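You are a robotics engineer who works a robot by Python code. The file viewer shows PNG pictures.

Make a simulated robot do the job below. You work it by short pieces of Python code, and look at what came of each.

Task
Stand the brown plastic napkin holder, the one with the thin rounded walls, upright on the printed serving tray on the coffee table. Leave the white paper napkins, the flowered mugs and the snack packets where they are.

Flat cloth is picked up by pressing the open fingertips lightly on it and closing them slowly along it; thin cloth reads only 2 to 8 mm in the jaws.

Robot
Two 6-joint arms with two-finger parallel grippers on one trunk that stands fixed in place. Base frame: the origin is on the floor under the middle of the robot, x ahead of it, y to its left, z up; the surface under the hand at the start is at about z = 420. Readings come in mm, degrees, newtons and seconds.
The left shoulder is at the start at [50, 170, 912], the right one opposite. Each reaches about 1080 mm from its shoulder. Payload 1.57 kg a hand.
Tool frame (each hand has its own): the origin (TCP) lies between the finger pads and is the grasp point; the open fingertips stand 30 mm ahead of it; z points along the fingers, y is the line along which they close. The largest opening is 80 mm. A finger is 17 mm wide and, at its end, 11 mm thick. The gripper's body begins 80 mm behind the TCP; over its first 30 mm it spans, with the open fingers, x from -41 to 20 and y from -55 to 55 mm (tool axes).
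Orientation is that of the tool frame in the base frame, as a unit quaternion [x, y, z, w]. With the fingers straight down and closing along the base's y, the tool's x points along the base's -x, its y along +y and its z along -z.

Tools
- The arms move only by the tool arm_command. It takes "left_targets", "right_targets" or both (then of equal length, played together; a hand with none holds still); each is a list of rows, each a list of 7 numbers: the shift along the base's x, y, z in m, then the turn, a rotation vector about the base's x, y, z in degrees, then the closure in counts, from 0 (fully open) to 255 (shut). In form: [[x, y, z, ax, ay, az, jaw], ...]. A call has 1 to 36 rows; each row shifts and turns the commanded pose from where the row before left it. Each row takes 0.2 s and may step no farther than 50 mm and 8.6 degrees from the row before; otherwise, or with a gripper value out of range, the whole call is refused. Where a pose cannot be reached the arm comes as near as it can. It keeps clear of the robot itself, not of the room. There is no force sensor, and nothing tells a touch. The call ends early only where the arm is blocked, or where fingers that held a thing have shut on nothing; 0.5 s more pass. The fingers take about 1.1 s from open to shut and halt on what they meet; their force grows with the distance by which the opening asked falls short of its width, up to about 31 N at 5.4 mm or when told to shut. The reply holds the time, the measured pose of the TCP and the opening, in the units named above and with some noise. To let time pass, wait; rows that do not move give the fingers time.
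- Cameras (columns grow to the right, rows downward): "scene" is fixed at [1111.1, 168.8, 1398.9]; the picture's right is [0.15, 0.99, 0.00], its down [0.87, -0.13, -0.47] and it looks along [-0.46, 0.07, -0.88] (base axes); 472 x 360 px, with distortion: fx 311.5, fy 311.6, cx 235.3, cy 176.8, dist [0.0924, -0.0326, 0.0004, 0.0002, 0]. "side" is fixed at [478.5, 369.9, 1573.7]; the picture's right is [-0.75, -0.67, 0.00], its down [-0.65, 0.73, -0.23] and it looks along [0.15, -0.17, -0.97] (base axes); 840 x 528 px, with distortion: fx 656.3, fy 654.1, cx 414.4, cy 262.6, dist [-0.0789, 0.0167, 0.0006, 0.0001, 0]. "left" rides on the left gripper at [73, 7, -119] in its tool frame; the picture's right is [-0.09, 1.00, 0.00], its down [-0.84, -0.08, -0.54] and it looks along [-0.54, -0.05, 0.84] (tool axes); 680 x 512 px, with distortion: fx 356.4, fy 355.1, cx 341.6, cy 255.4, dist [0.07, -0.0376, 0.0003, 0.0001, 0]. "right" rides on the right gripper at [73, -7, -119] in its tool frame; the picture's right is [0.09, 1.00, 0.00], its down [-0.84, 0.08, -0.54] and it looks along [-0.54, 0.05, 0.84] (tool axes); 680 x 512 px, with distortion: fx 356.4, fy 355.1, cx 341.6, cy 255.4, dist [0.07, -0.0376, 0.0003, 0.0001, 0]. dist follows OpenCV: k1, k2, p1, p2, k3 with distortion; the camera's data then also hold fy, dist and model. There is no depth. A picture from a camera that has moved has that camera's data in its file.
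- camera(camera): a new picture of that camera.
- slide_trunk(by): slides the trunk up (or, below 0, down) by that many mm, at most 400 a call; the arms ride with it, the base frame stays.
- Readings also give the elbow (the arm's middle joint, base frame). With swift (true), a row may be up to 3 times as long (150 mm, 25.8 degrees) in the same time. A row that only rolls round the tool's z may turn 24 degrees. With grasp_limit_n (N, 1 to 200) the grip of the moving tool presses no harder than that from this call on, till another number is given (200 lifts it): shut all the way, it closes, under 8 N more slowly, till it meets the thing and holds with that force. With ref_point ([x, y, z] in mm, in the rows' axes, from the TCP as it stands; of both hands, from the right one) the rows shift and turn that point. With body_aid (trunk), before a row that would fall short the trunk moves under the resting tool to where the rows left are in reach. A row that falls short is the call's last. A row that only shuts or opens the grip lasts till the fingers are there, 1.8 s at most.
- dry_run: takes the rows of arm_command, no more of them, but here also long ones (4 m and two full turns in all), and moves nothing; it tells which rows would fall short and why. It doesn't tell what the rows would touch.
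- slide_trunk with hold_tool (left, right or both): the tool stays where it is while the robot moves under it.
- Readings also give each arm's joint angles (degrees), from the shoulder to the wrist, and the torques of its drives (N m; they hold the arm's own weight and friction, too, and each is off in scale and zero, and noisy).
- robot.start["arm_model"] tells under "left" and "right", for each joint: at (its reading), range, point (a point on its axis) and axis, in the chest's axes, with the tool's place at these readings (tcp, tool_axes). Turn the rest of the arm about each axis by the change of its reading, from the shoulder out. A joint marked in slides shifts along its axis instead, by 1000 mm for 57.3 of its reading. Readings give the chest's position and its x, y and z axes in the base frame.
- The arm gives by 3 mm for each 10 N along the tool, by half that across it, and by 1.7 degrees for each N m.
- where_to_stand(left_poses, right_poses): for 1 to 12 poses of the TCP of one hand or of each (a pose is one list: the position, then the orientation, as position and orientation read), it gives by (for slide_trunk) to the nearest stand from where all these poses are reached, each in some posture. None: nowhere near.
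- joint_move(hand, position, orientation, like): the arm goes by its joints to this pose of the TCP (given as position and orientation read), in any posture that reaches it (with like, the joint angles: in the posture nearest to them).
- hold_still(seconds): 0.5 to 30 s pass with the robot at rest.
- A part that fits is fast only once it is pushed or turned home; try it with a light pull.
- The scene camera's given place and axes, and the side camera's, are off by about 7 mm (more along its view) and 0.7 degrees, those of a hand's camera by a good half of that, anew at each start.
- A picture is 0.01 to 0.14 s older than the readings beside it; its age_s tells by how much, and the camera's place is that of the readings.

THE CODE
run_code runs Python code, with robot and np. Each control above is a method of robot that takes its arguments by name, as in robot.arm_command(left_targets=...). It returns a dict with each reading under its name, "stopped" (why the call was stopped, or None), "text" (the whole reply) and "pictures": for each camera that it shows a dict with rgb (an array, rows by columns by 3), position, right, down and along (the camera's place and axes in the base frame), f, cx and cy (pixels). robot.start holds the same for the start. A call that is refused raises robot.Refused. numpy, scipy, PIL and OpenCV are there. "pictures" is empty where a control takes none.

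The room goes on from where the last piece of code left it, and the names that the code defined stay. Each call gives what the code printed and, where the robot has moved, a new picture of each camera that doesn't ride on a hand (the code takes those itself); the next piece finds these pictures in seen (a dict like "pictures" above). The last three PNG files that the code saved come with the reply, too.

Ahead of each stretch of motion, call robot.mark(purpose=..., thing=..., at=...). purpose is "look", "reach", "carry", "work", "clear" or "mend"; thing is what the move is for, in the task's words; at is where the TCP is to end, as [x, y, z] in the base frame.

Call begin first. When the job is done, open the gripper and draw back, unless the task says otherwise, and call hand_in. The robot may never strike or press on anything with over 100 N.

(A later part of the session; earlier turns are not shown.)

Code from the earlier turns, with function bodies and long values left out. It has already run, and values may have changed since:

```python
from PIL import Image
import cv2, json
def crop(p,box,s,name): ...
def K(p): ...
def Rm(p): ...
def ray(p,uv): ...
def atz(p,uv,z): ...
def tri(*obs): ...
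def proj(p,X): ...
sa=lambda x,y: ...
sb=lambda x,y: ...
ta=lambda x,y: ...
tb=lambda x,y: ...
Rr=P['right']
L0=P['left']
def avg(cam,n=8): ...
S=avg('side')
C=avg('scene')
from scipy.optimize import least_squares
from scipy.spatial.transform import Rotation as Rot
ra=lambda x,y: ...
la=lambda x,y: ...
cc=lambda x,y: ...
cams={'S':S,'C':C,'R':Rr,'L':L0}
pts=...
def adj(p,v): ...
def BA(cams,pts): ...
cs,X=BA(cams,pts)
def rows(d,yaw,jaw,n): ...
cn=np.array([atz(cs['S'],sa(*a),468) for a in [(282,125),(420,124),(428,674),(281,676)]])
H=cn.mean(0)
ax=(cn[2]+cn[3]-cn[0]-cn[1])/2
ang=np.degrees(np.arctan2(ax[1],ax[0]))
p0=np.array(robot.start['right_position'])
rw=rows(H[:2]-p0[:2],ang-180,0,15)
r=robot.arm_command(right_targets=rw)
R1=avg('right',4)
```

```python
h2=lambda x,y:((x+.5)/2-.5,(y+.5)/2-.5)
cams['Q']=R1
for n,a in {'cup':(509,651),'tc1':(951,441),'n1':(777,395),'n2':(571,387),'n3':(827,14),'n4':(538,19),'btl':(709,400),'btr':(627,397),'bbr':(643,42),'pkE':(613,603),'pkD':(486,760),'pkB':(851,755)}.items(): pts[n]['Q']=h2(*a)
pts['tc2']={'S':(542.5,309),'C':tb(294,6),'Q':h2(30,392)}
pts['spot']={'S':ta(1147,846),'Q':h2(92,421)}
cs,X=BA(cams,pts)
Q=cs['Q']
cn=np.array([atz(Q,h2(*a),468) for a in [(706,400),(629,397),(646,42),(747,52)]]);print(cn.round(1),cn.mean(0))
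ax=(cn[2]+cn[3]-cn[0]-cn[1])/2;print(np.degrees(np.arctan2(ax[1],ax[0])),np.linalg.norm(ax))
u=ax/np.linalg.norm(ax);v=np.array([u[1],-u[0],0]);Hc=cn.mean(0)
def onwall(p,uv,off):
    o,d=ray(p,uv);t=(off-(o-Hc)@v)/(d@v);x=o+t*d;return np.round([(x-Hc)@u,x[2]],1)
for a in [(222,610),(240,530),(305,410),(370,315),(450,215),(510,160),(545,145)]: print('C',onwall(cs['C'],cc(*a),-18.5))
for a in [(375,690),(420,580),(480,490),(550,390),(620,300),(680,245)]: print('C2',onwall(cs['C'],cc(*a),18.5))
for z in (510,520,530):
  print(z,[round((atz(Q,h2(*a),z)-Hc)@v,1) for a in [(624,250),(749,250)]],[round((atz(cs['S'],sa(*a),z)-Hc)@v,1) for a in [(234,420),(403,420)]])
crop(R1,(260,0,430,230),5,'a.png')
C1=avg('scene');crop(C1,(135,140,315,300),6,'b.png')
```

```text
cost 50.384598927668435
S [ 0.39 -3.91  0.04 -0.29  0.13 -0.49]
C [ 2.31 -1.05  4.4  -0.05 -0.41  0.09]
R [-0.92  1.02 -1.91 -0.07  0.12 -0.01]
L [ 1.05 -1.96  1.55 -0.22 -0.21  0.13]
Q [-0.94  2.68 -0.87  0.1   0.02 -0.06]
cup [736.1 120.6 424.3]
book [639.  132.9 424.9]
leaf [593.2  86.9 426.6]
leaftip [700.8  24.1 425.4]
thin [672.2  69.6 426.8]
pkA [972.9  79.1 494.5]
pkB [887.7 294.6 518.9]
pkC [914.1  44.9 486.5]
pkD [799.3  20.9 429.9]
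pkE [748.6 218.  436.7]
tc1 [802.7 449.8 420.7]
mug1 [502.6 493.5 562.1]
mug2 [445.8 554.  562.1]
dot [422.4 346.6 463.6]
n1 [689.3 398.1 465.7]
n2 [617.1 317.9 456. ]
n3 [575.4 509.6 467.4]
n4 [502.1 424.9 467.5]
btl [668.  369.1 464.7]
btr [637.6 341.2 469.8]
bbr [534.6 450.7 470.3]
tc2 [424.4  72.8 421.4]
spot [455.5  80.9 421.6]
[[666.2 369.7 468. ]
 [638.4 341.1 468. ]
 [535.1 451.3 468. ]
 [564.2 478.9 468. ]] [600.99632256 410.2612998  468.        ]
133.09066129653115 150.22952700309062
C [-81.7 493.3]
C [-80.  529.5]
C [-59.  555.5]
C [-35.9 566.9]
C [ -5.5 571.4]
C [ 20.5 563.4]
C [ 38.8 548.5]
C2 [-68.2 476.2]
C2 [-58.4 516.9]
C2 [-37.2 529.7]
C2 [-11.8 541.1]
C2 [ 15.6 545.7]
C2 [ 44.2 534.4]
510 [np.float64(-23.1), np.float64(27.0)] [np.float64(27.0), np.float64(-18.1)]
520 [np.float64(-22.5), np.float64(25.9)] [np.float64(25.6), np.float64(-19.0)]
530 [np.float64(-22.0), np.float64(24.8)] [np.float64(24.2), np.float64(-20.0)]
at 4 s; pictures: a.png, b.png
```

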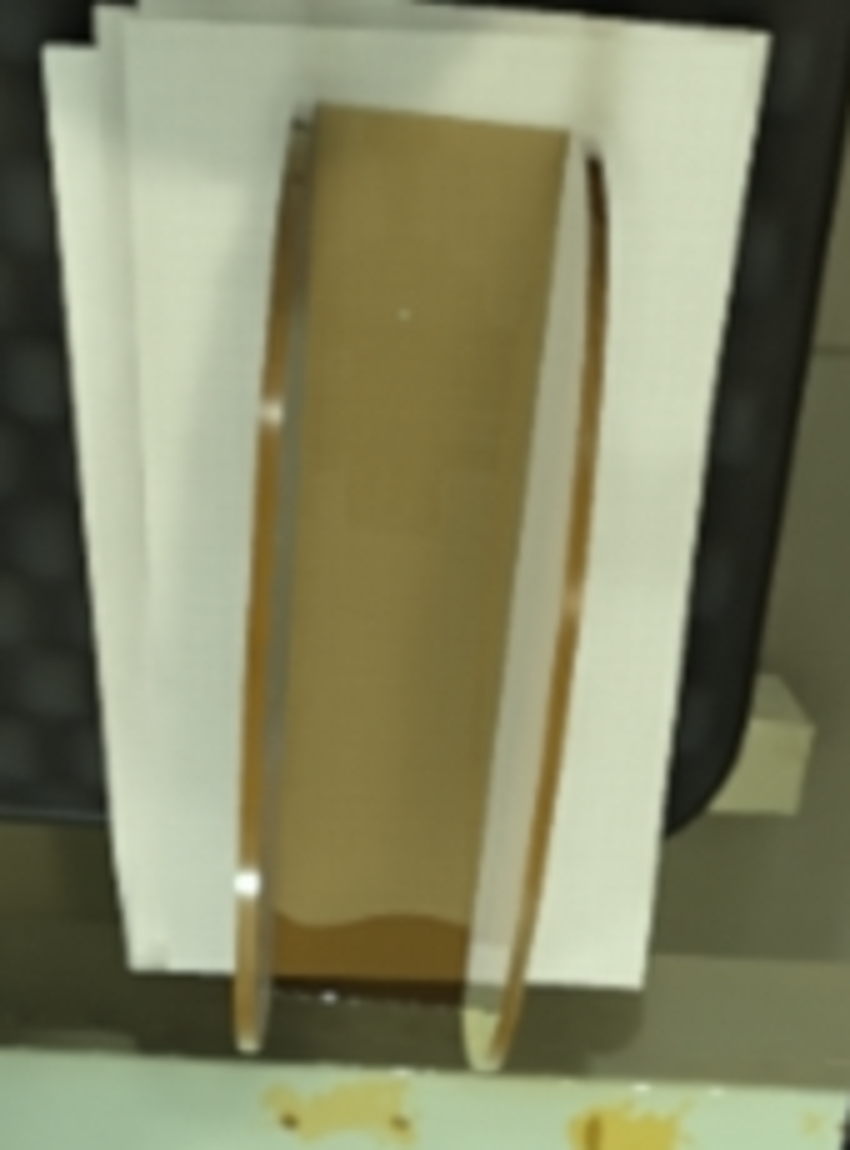

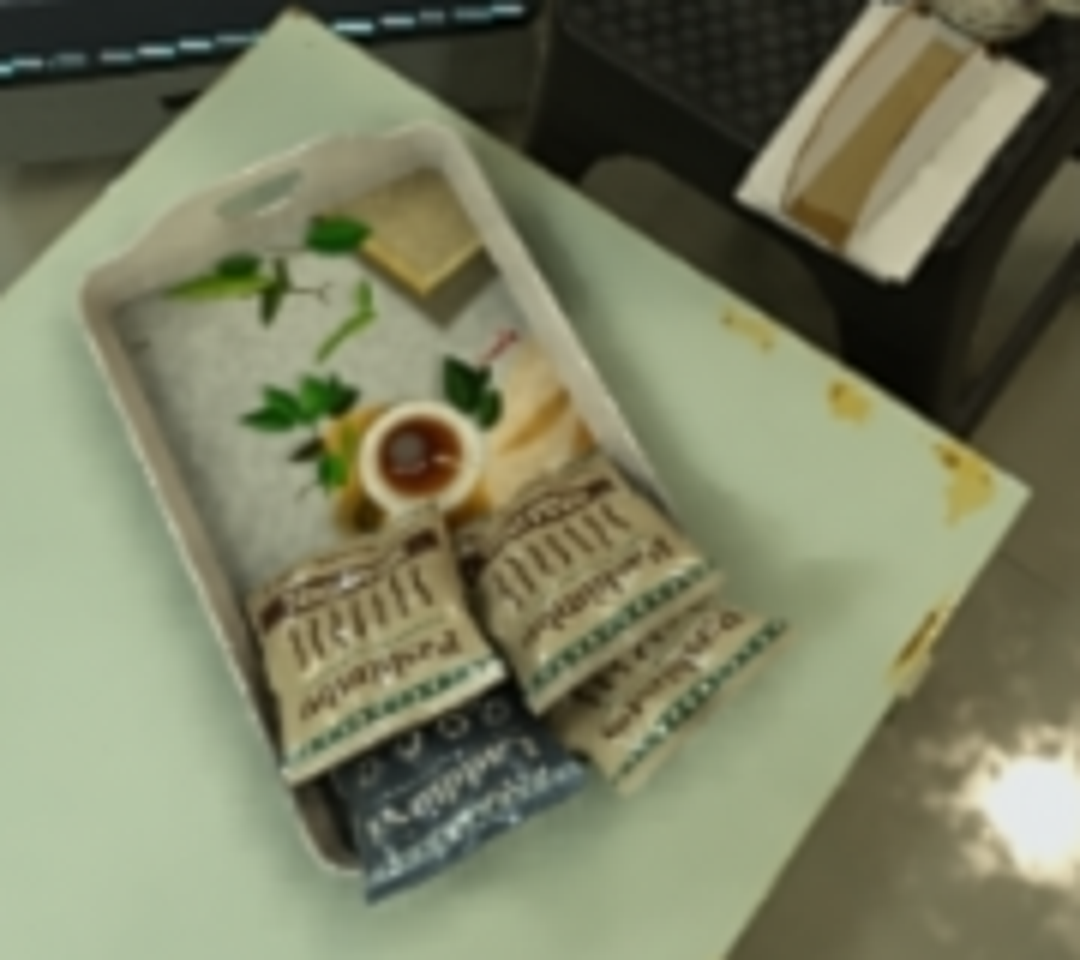

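```python
robot.mark(purpose='reach',thing='brown plastic napkin holder',at=[601.5,410,516])
r=robot.slide_trunk(by=-175);print(r['text'])
R2=avg('right',4);crop(R2,(0,0,680,512),2,'a.png')
L2=avg('left',2);crop(L2,(0,0,680,512),1,'b.png')
C2=avg('scene',4);crop(C2,(230,70,360,210),7,'c.png')
```

```text
time: 6.7
left_position: [265.8, 612.4, 516.4]
left_orientation: [0.0, 1.0, -0.001, -0.001]
left_grip_width: 80.0
left_joint angles: [63.8, 0.0, 2.8, 2.4, 0.0, -90.0, -63.8]
left_joint torques: [-0.64, 0.02, 0.07, 0.33, -0.09, 0.0, 0.03]
left_elbow: [221.7, 519.7, 736.9]
right_position: [601.2, 409.4, 516.1]
right_orientation: [0.399, 0.917, 0.003, 0.0]
right_grip_width: 80.1
right_joint angles: [-46.4, 0.0, 10.5, 12.3, 0.1, -89.8, 93.3]
right_joint torques: [-0.06, 0.0, 0.18, 0.2, 0.04, -0.01, -0.02]
right_elbow: [531.8, 337.4, 736.8]
trunk travel left (down, up): [-242.0, 728.0]
chest position: [1.8, 1.5, 737.5]
chest axes: [[1.0, 0.0, 0.0], [0.0, 1.0, -0.0014], [0.0, 0.0014, 1.0]]
at 7 s; pictures: scene, side, a.png, b.png, c.png
```

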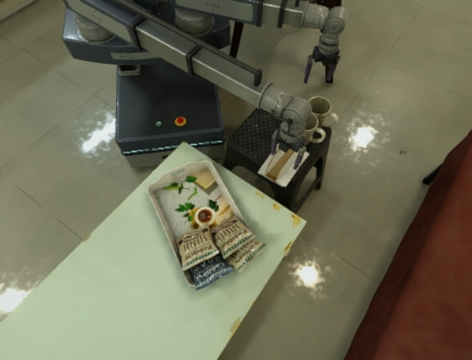

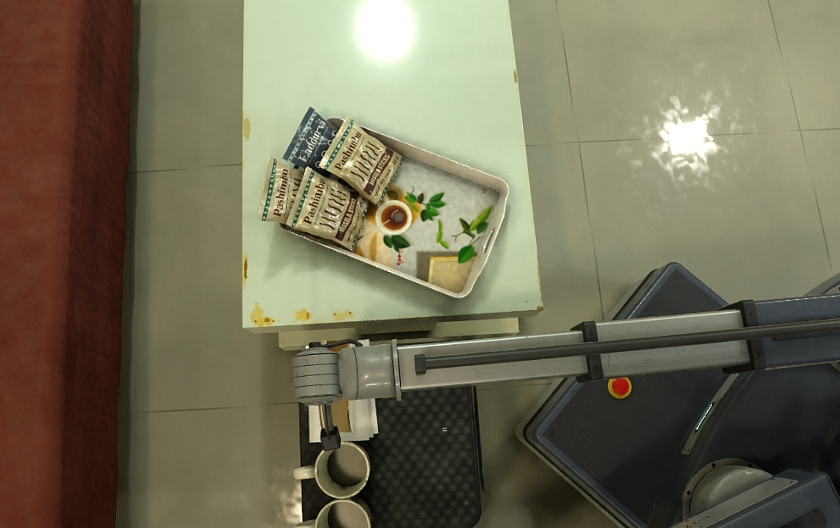

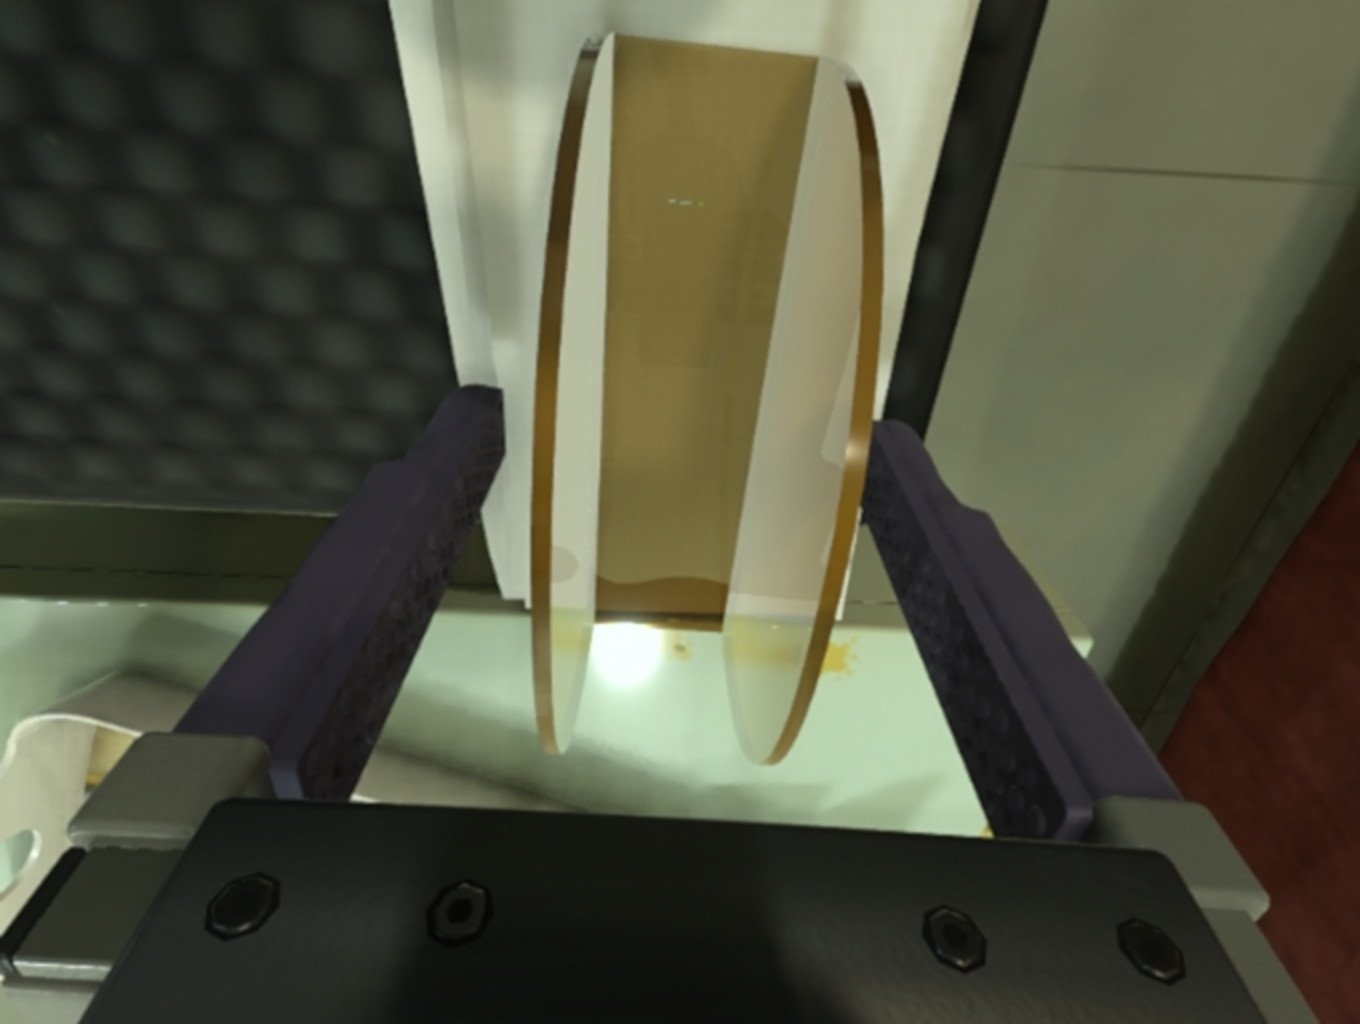

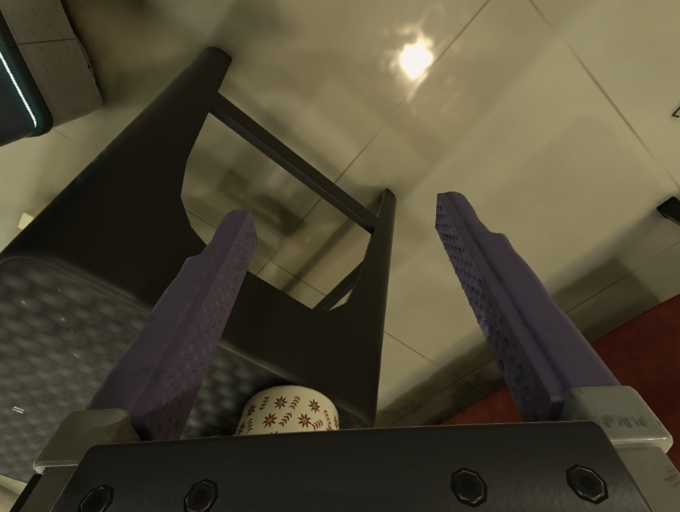

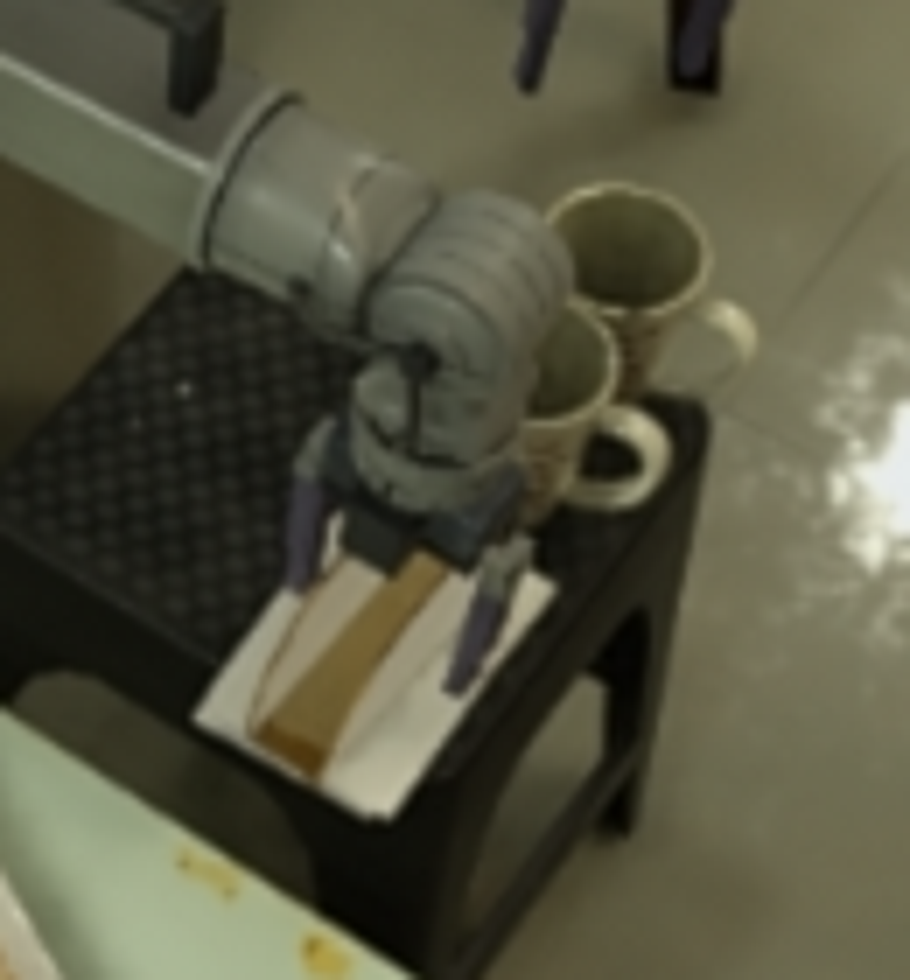

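```python
Q2=adj(R2,np.array([-0.94,2.68,-0.87,0.1,0.02,-0.06]))
print(tri((Q,h2(646,42)),(Q2,h2(613,34))),tri((Q,h2(747,52)),(Q2,h2(818,58))),tri((Q,h2(706,401)),(Q2,h2(723,631))))
robot.mark(purpose='reach',thing='brown plastic napkin holder',at=[601.2,409.4,516])
r=robot.arm_command(right_targets=[[0,0,0,0,0,0,255]],grasp_limit_n=7);print(r['text'])
R3=avg('right',4);crop(R3,(0,0,680,512),2,'a.png')
```

```text
(array([533.4, 450.1, 416.2]), [0.4, 0.4]) (array([563.3, 478.1, 484.4]), [0.0, 0.0]) (array([667.1, 369.8, 467.7]), [0.7, 0.7])
time: 9.6
left_position: [265.8, 612.4, 516.4]
left_orientation: [0.0, 1.0, -0.001, -0.001]
left_grip_width: 80.0
left_joint angles: [63.8, 0.0, 2.8, 2.4, 0.0, -90.0, -63.8]
left_joint torques: [-0.12, 0.01, -0.08, -0.35, -0.02, -0.01, 0.01]
left_elbow: [221.6, 521.4, 736.5]
right_position: [600.7, 409.1, 516.1]
right_orientation: [0.398, 0.917, 0.0, 0.001]
right_grip_width: 45.9
right_joint angles: [-46.4, 0.0, 10.5, 12.3, -0.1, -90.0, 93.4]
right_joint torques: [-0.18, 0.02, -0.4, 0.18, -0.01, -0.04, 0.0]
right_elbow: [528.3, 338.5, 735.9]
right joints allow a turn about the tool's z of: [70.0, -260.0]
trunk travel left (down, up): [-242.0, 728.0]
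chest position: [1.8, 1.5, 737.5]
chest axes: [[1.0, 0.0, 0.0], [0.0, 1.0, -0.0014], [0.0, 0.0014, 1.0]]
at 10 s; pictures: scene, side, a.png
```

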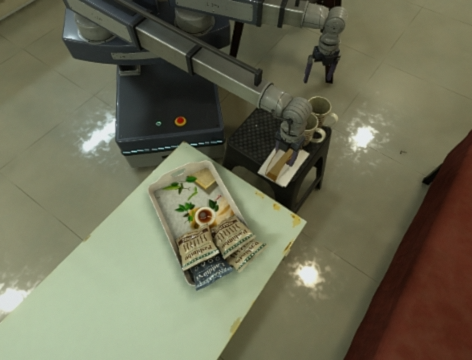

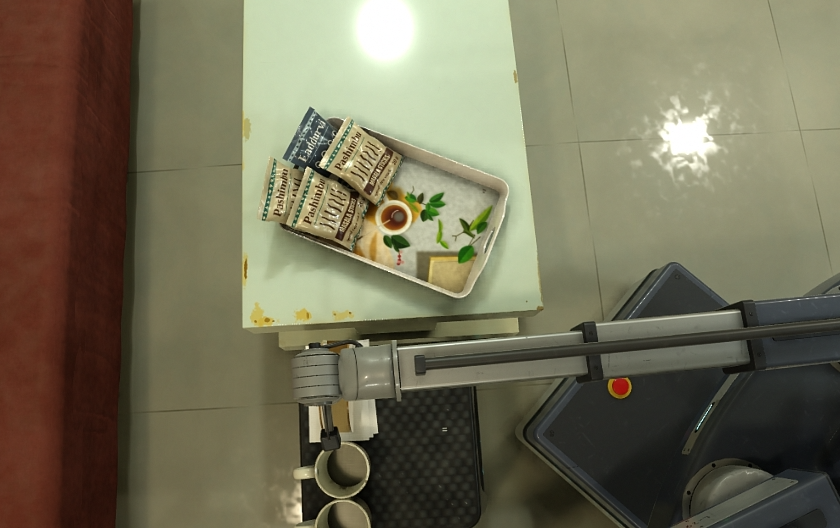

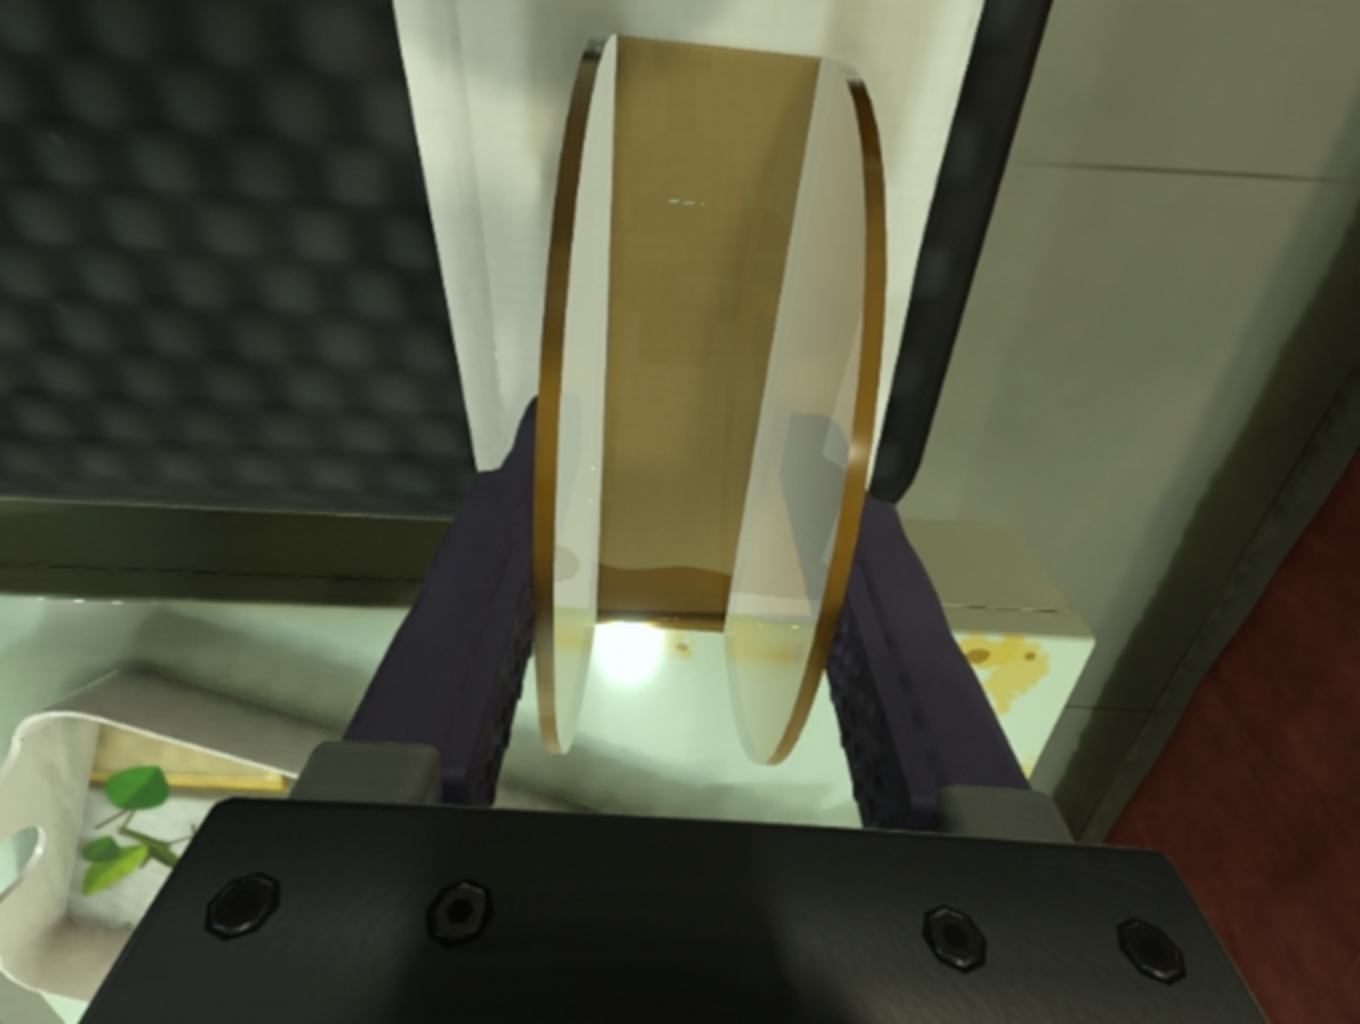

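```python
fl=np.array([atz(cs['C'],tb(*a),425) for a in [(116,308),(432,166),(598,452),(246,590)]]);print(fl.round(),fl.mean(0))
fl2=np.array([atz(cs['S'],ta(*a),425) for a in [(1037,410),(885,812),(447,647),(658,265)]]);print(fl2.round(),fl2.mean(0))
for f in (fl,fl2):
    print([round(np.degrees(np.arctan2(*(f[j]-f[i])[1::-1])),1) for i,j in[(0,1),(1,2),(0,3)]])
print('rim',tri((cs['S'],ta(1066,368)),(cs['C'],tb(82,285))),tri((cs['S'],ta(890,832)),(cs['C'],tb(440,122))))
robot.mark(purpose='carry',thing='brown plastic napkin holder',at=[676,86,474])
r=robot.slide_trunk(by=70);print(r['text'])
R4=avg('right',4);crop(R4,(0,0,680,512),2,'a.png')
C2=avg('scene',4);crop(C2,(230,70,360,210),7,'c.png')
```

```text
[[621. -43. 425.]
 [554. 146. 425.]
 [748. 218. 425.]
 [797.  22. 425.]] [679.89109594  85.75989827 425.        ]
[[623. -44. 425.]
 [553. 147. 425.]
 [751. 220. 425.]
 [802.  18. 425.]] [682.28710129  85.15213457 425.        ]
[np.float64(109.5), np.float64(20.4), np.float64(20.0)]
[np.float64(110.0), np.float64(20.2), np.float64(19.1)]
rim (array([621.5, -54. , 461.4]), [1.1, 1.1]) (array([543.4, 156.2, 456.2]), [2.0, 2.0])
time: 11.1
left_position: [266.1, 611.3, 585.3]
left_orientation: [0.0, 1.0, -0.001, -0.001]
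left_grip_width: 80.0
left_joint angles: [63.9, 0.0, 2.8, 2.4, 0.0, -90.0, -63.9]
left_joint torques: [-0.25, 0.0, 0.24, -0.3, 0.01, 0.04, 0.01]
left_elbow: [221.0, 520.0, 806.6]
right_position: [601.5, 410.0, 585.4]
right_orientation: [0.398, 0.917, -0.001, 0.002]
right_grip_width: 45.9
right_joint angles: [-46.4, 0.0, 10.5, 12.3, -0.1, -90.0, 93.4]
right_joint torques: [0.06, 0.02, -0.28, -0.22, -0.01, 0.04, -0.02]
right_elbow: [527.4, 333.9, 808.3]
trunk travel left (down, up): [-312.0, 658.0]
chest position: [0.2, 1.1, 805.8]
chest axes: [[1.0, 0.0, -0.0001], [0.0, 1.0, -0.0014], [0.0001, 0.0014, 1.0]]
at 11 s; pictures: scene, side, a.png, c.png
```

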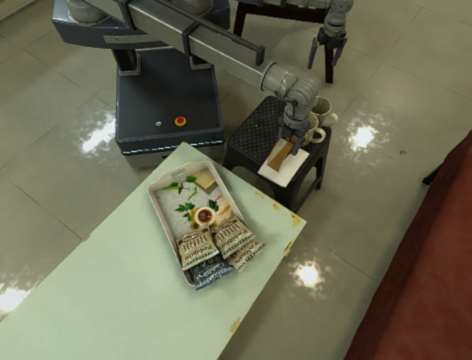

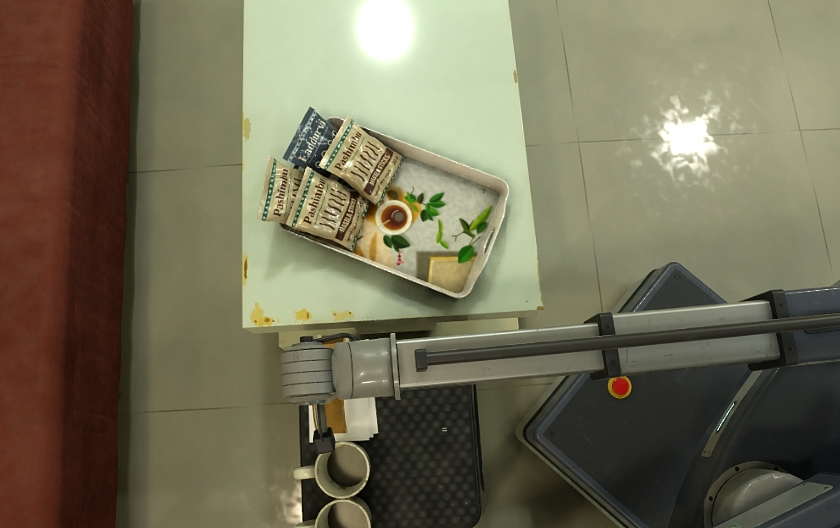

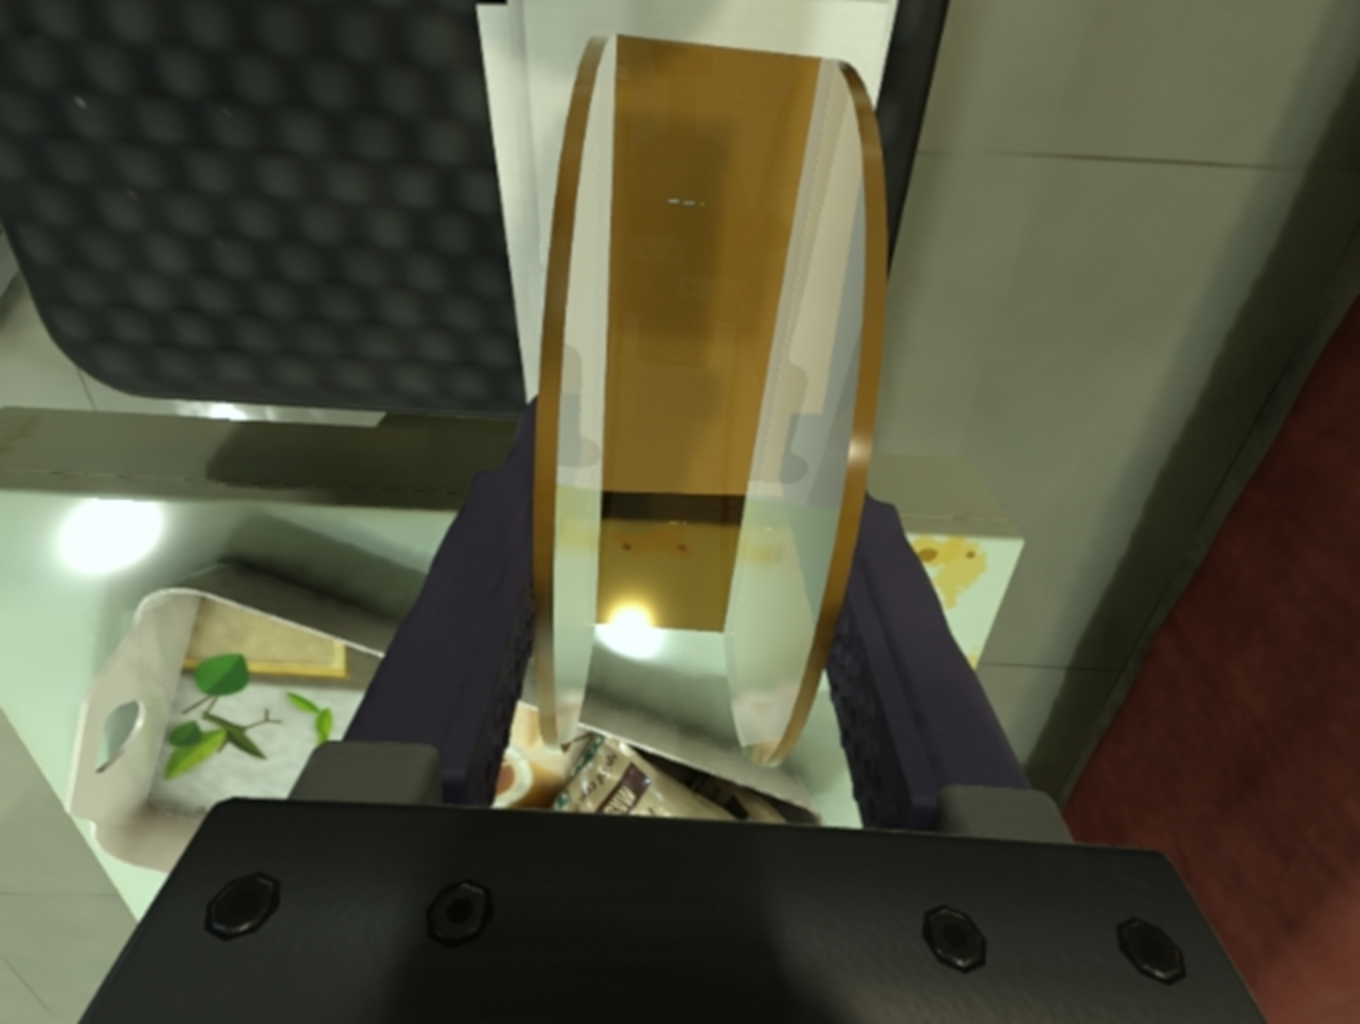

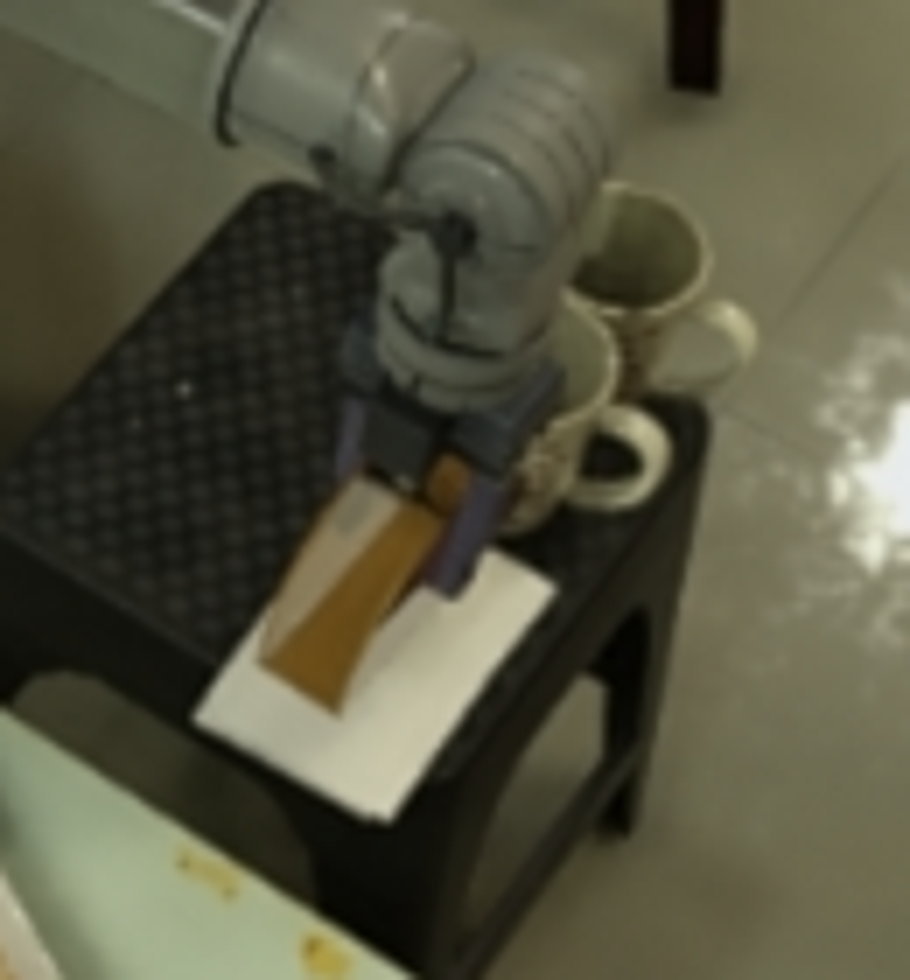

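```python
T=np.array([680,85.])
rw=rows(T-np.array(r['right_position'])[:2],-23,255,14)
d=robot.dry_run(right_targets=rw)['text'];print(d)
if 'every row' in d:
    robot.mark(purpose='carry',thing='brown plastic napkin holder',at=[680,85,474])
    r=robot.arm_command(right_targets=rw);print(r['text'])
    R5=avg('right',4);crop(R5,(0,0,680,512),2,'a.png')
    S5=avg('side',4);crop(S5,(280,320,420,528),4,'b.png')
```

```text
every row is in reach
time: 14.3
left_position: [266.2, 611.3, 585.7]
left_orientation: [0.0, 1.0, -0.001, -0.001]
left_grip_width: 80.0
left_joint angles: [63.9, 0.0, 2.8, 2.4, 0.0, -90.1, -63.9]
left_joint torques: [-0.06, 0.01, -0.01, -0.02, -0.01, 0.0, 0.0]
left_elbow: [221.0, 520.0, 806.6]
right_position: [678.6, 83.0, 585.4]
right_orientation: [0.574, 0.819, 0.001, -0.001]
right_grip_width: 45.9
right_joint angles: [-21.9, 0.0, 7.1, 8.8, 0.1, -90.0, 91.9]
right_joint torques: [-0.41, 0.01, 0.18, 0.25, -0.07, -0.03, 0.02]
right_elbow: [585.2, 44.8, 807.9]
right joints allow a turn about the tool's z of: [80.0, -260.0]
trunk travel left (down, up): [-312.0, 658.0]
chest position: [0.2, 0.7, 805.9]
chest axes: [[1.0, 0.0, -0.0002], [0.0, 1.0, -0.001], [0.0002, 0.001, 1.0]]
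at 14 s; pictures: scene, side, a.png, b.png
```

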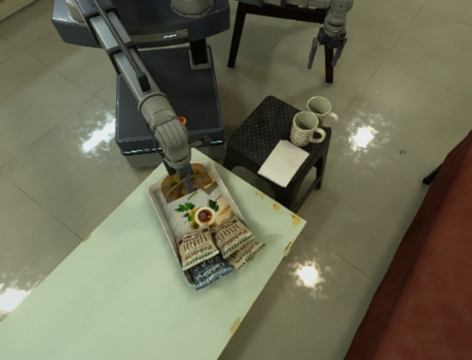

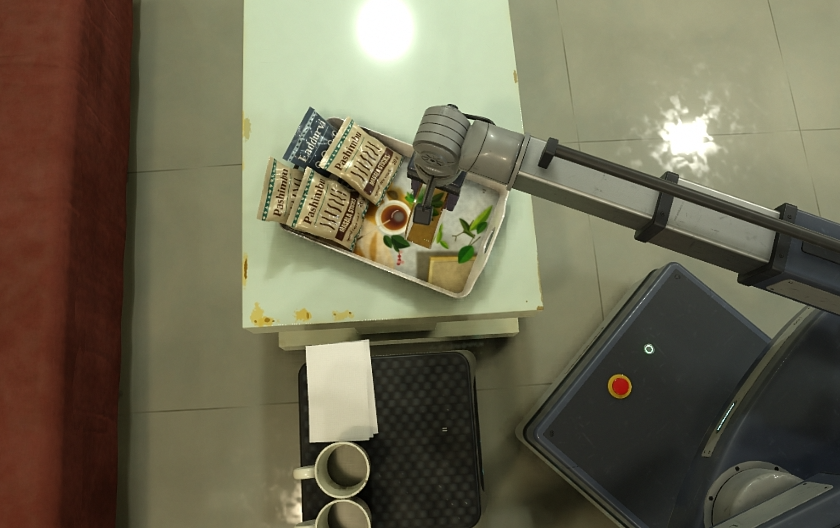

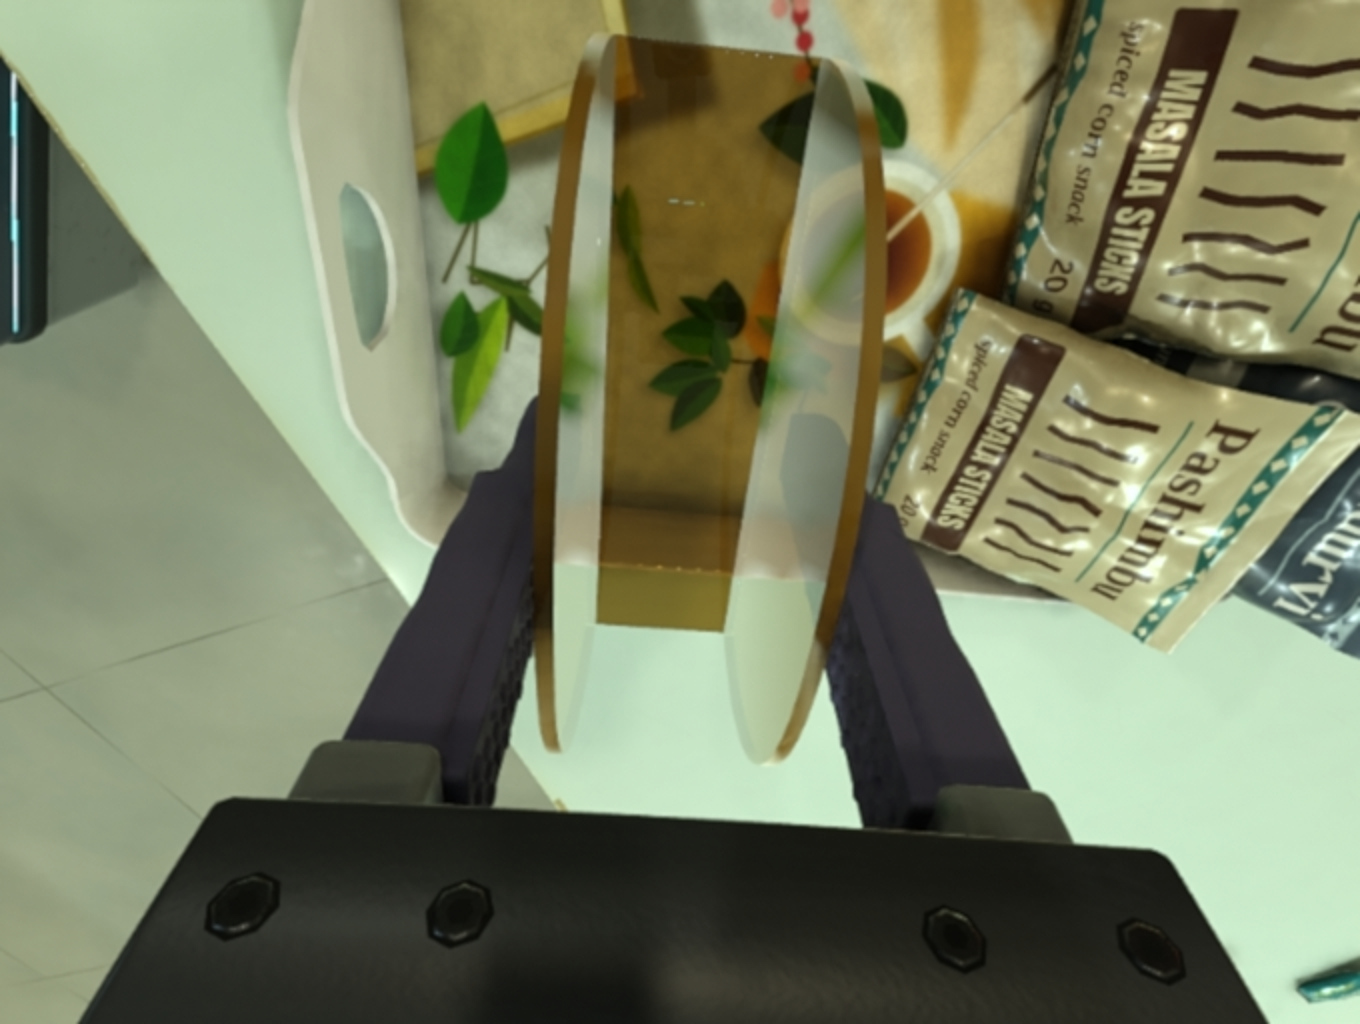

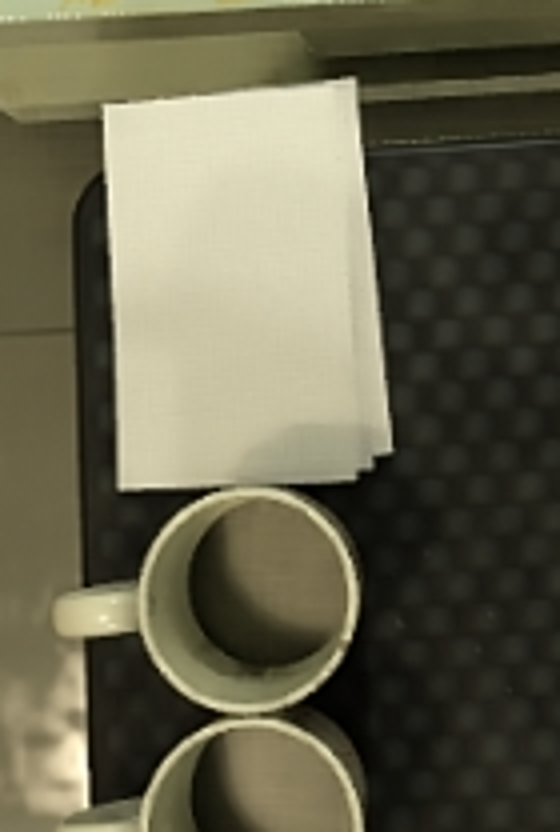

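```python
cams.update({'A':R2,'B':R4,'D':R5})
pts2={k:dict(v) for k,v in pts.items()}
for n,a in {'book':(637,96),'leaftip':(670,433),'thin':(658,313)}.items(): pts2[n]['D']=h2(*a)
for n,a in {'book':(347,677),'tc1':(1024,541),'n4':(478,4),'dot':None}.items():
    if a: pts2[n]['B']=h2(*a)
pts2['leaf']['D']=h2(472,168);pts2['leaf']['B']=h2(222,675)
pts2['longtip']={'D':h2(459,433),'B':h2(164,778),'S':ta(1009,461),'C':tb(163,294)}
pts2['stem']={'D':h2(444,282),'B':h2(183,713)}
pts2['fork']={'D':h2(470,269),'B':h2(204,714)}
pts2['speck']={'Q':h2(255,87),'B':h2(81,102)}
pts2['bbr']['Q']=h2(646,42);pts2['bbr']['A']=h2(613,34)
pts2['bbl']={'Q':h2(747,52),'A':h2(818,58),'S':sa(281,676)}
pts2['btl']['Q']=h2(706,401);pts2['btl']['A']=h2(723,631);pts2['btr']['Q']=h2(629,397);pts2['btr']['A']=h2(595,623)
cs2,X2=BA(cams,pts2)
# footprint on the tray floor
p=np.array(r['right_position']);Rt=Rot.from_quat(r['right_orientation']).as_matrix()
fp=np.array([p+Rt@np.array([a*76,b*23,0]) for a,b in[(1,1),(1,-1),(-1,-1),(-1,1)]]);fp[:,2]=425
im=cv2.resize(S['rgb'][90:330,240:540],None,fx=4,fy=4,interpolation=cv2.INTER_CUBIC)
cv2.polylines(im,[((proj(cs2['S'],fp)-[240,90]+.5)*4).astype(np.int32)],True,(255,0,0),2);Image.fromarray(im).save('a.png')
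```

```text
cost 53.85502708732011
S [ 0.07 -3.73 -0.22 -0.35  0.07 -0.52]
C [ 2.51 -1.77  5.28 -0.09 -0.47  0.08]
R [-0.44 -0.14 -1.27 -0.14  0.09 -0.02]
L [ 1.73 -2.93  0.71 -0.2  -0.29  0.11]
Q [-0.34  1.28 -0.79  0.12 -0.01 -0.06]
A [-1.07  0.34  0.25  0.    0.04  0.05]
B [-0.84  0.79 -0.23 -0.02  0.08  0.01]
D [ 0.39  1.56  0.15  0.07  0.04 -0.06]
cup [736.9 119.2 424.1]
book [639.1 131.6 424.8]
leaf [594.6  86.4 426. ]
leaftip [701.3  22.4 425.1]
thin [674.3  68.  426. ]
pkA [974.   77.7 494.6]
pkB [888.5 293.4 519. ]
pkC [915.1  43.5 486.4]
pkD [800.2  19.3 429.6]
pkE [749.4 216.7 436.6]
tc1 [803.7 448.5 420.7]
mug1 [503.5 492.5 561.8]
mug2 [446.8 553.1 561.7]
dot [423.4 345.7 463. ]
n1 [690.2 396.9 465.5]
n2 [618.  316.7 455.9]
n3 [576.3 508.5 466.8]
n4 [502.8 423.7 467.5]
btl [667.6 367.7 468.6]
btr [639.1 340.2 468.4]
bbr [536.  450.4 468.9]
tc2 [425.2  71.7 421.3]
spot [456.4  79.8 421.6]
longtip [617.6 -17.5 425.1]
stem [595.8  43.6 425.5]
fork [603.6  53.1 426.8]
speck [441.2 318.8 462.1]
bbl [565.4 477.7 465.7]
at 14 s; pictures: a.png
```

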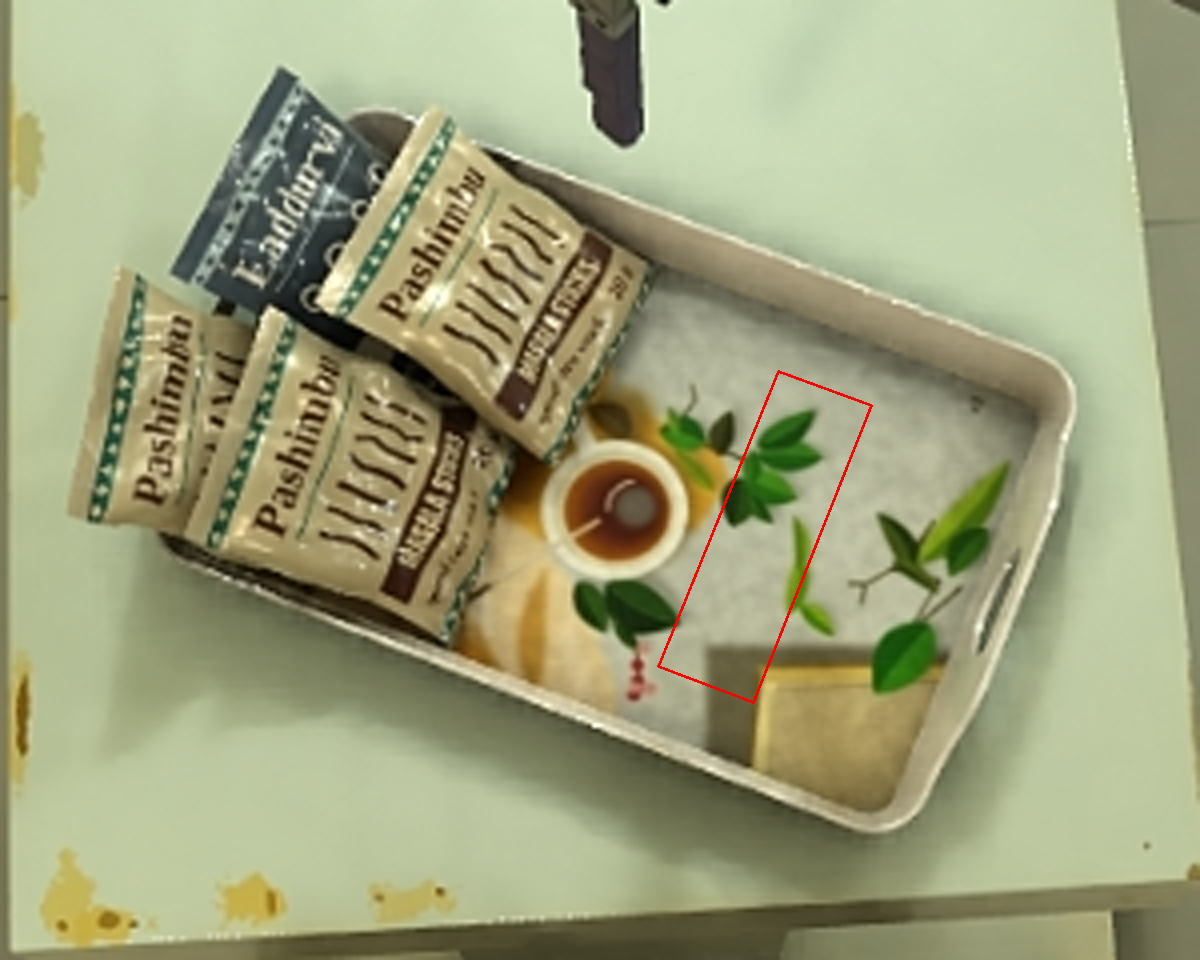

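```python
robot.mark(purpose='carry',thing='brown plastic napkin holder',at=[679,83,475])
r=robot.slide_trunk(by=-111);print(r['text'])
R6=avg('right',4);crop(R6,(0,0,680,512),2,'a.png')
C2=avg('scene',4);crop(C2,(135,130,285,290),6,'c.png')
```

```text
time: 16.1
left_position: [265.9, 612.0, 475.3]
left_orientation: [0.0, 1.0, -0.001, -0.001]
left_grip_width: 80.0
left_joint angles: [63.9, 0.0, 2.8, 2.4, 0.0, -90.1, -63.9]
left_joint torques: [0.66, 0.03, 0.14, 0.24, -0.01, -0.02, -0.03]
left_elbow: [224.6, 520.1, 695.6]
right_position: [678.5, 82.7, 475.4]
right_orientation: [0.573, 0.819, 0.0, 0.0]
right_grip_width: 45.9
right_joint angles: [-21.9, 0.0, 7.1, 8.8, 0.1, -90.0, 92.0]
right_joint torques: [-0.46, 0.01, -0.29, -0.19, 0.01, 0.01, 0.0]
right_elbow: [585.9, 45.7, 695.8]
trunk travel left (down, up): [-201.0, 769.0]
chest position: [-0.3, 0.9, 695.0]
chest axes: [[1.0, 0.0, -0.0002], [0.0, 1.0, -0.0009], [0.0002, 0.0009, 1.0]]
at 16 s; pictures: scene, side, a.png, c.png
```

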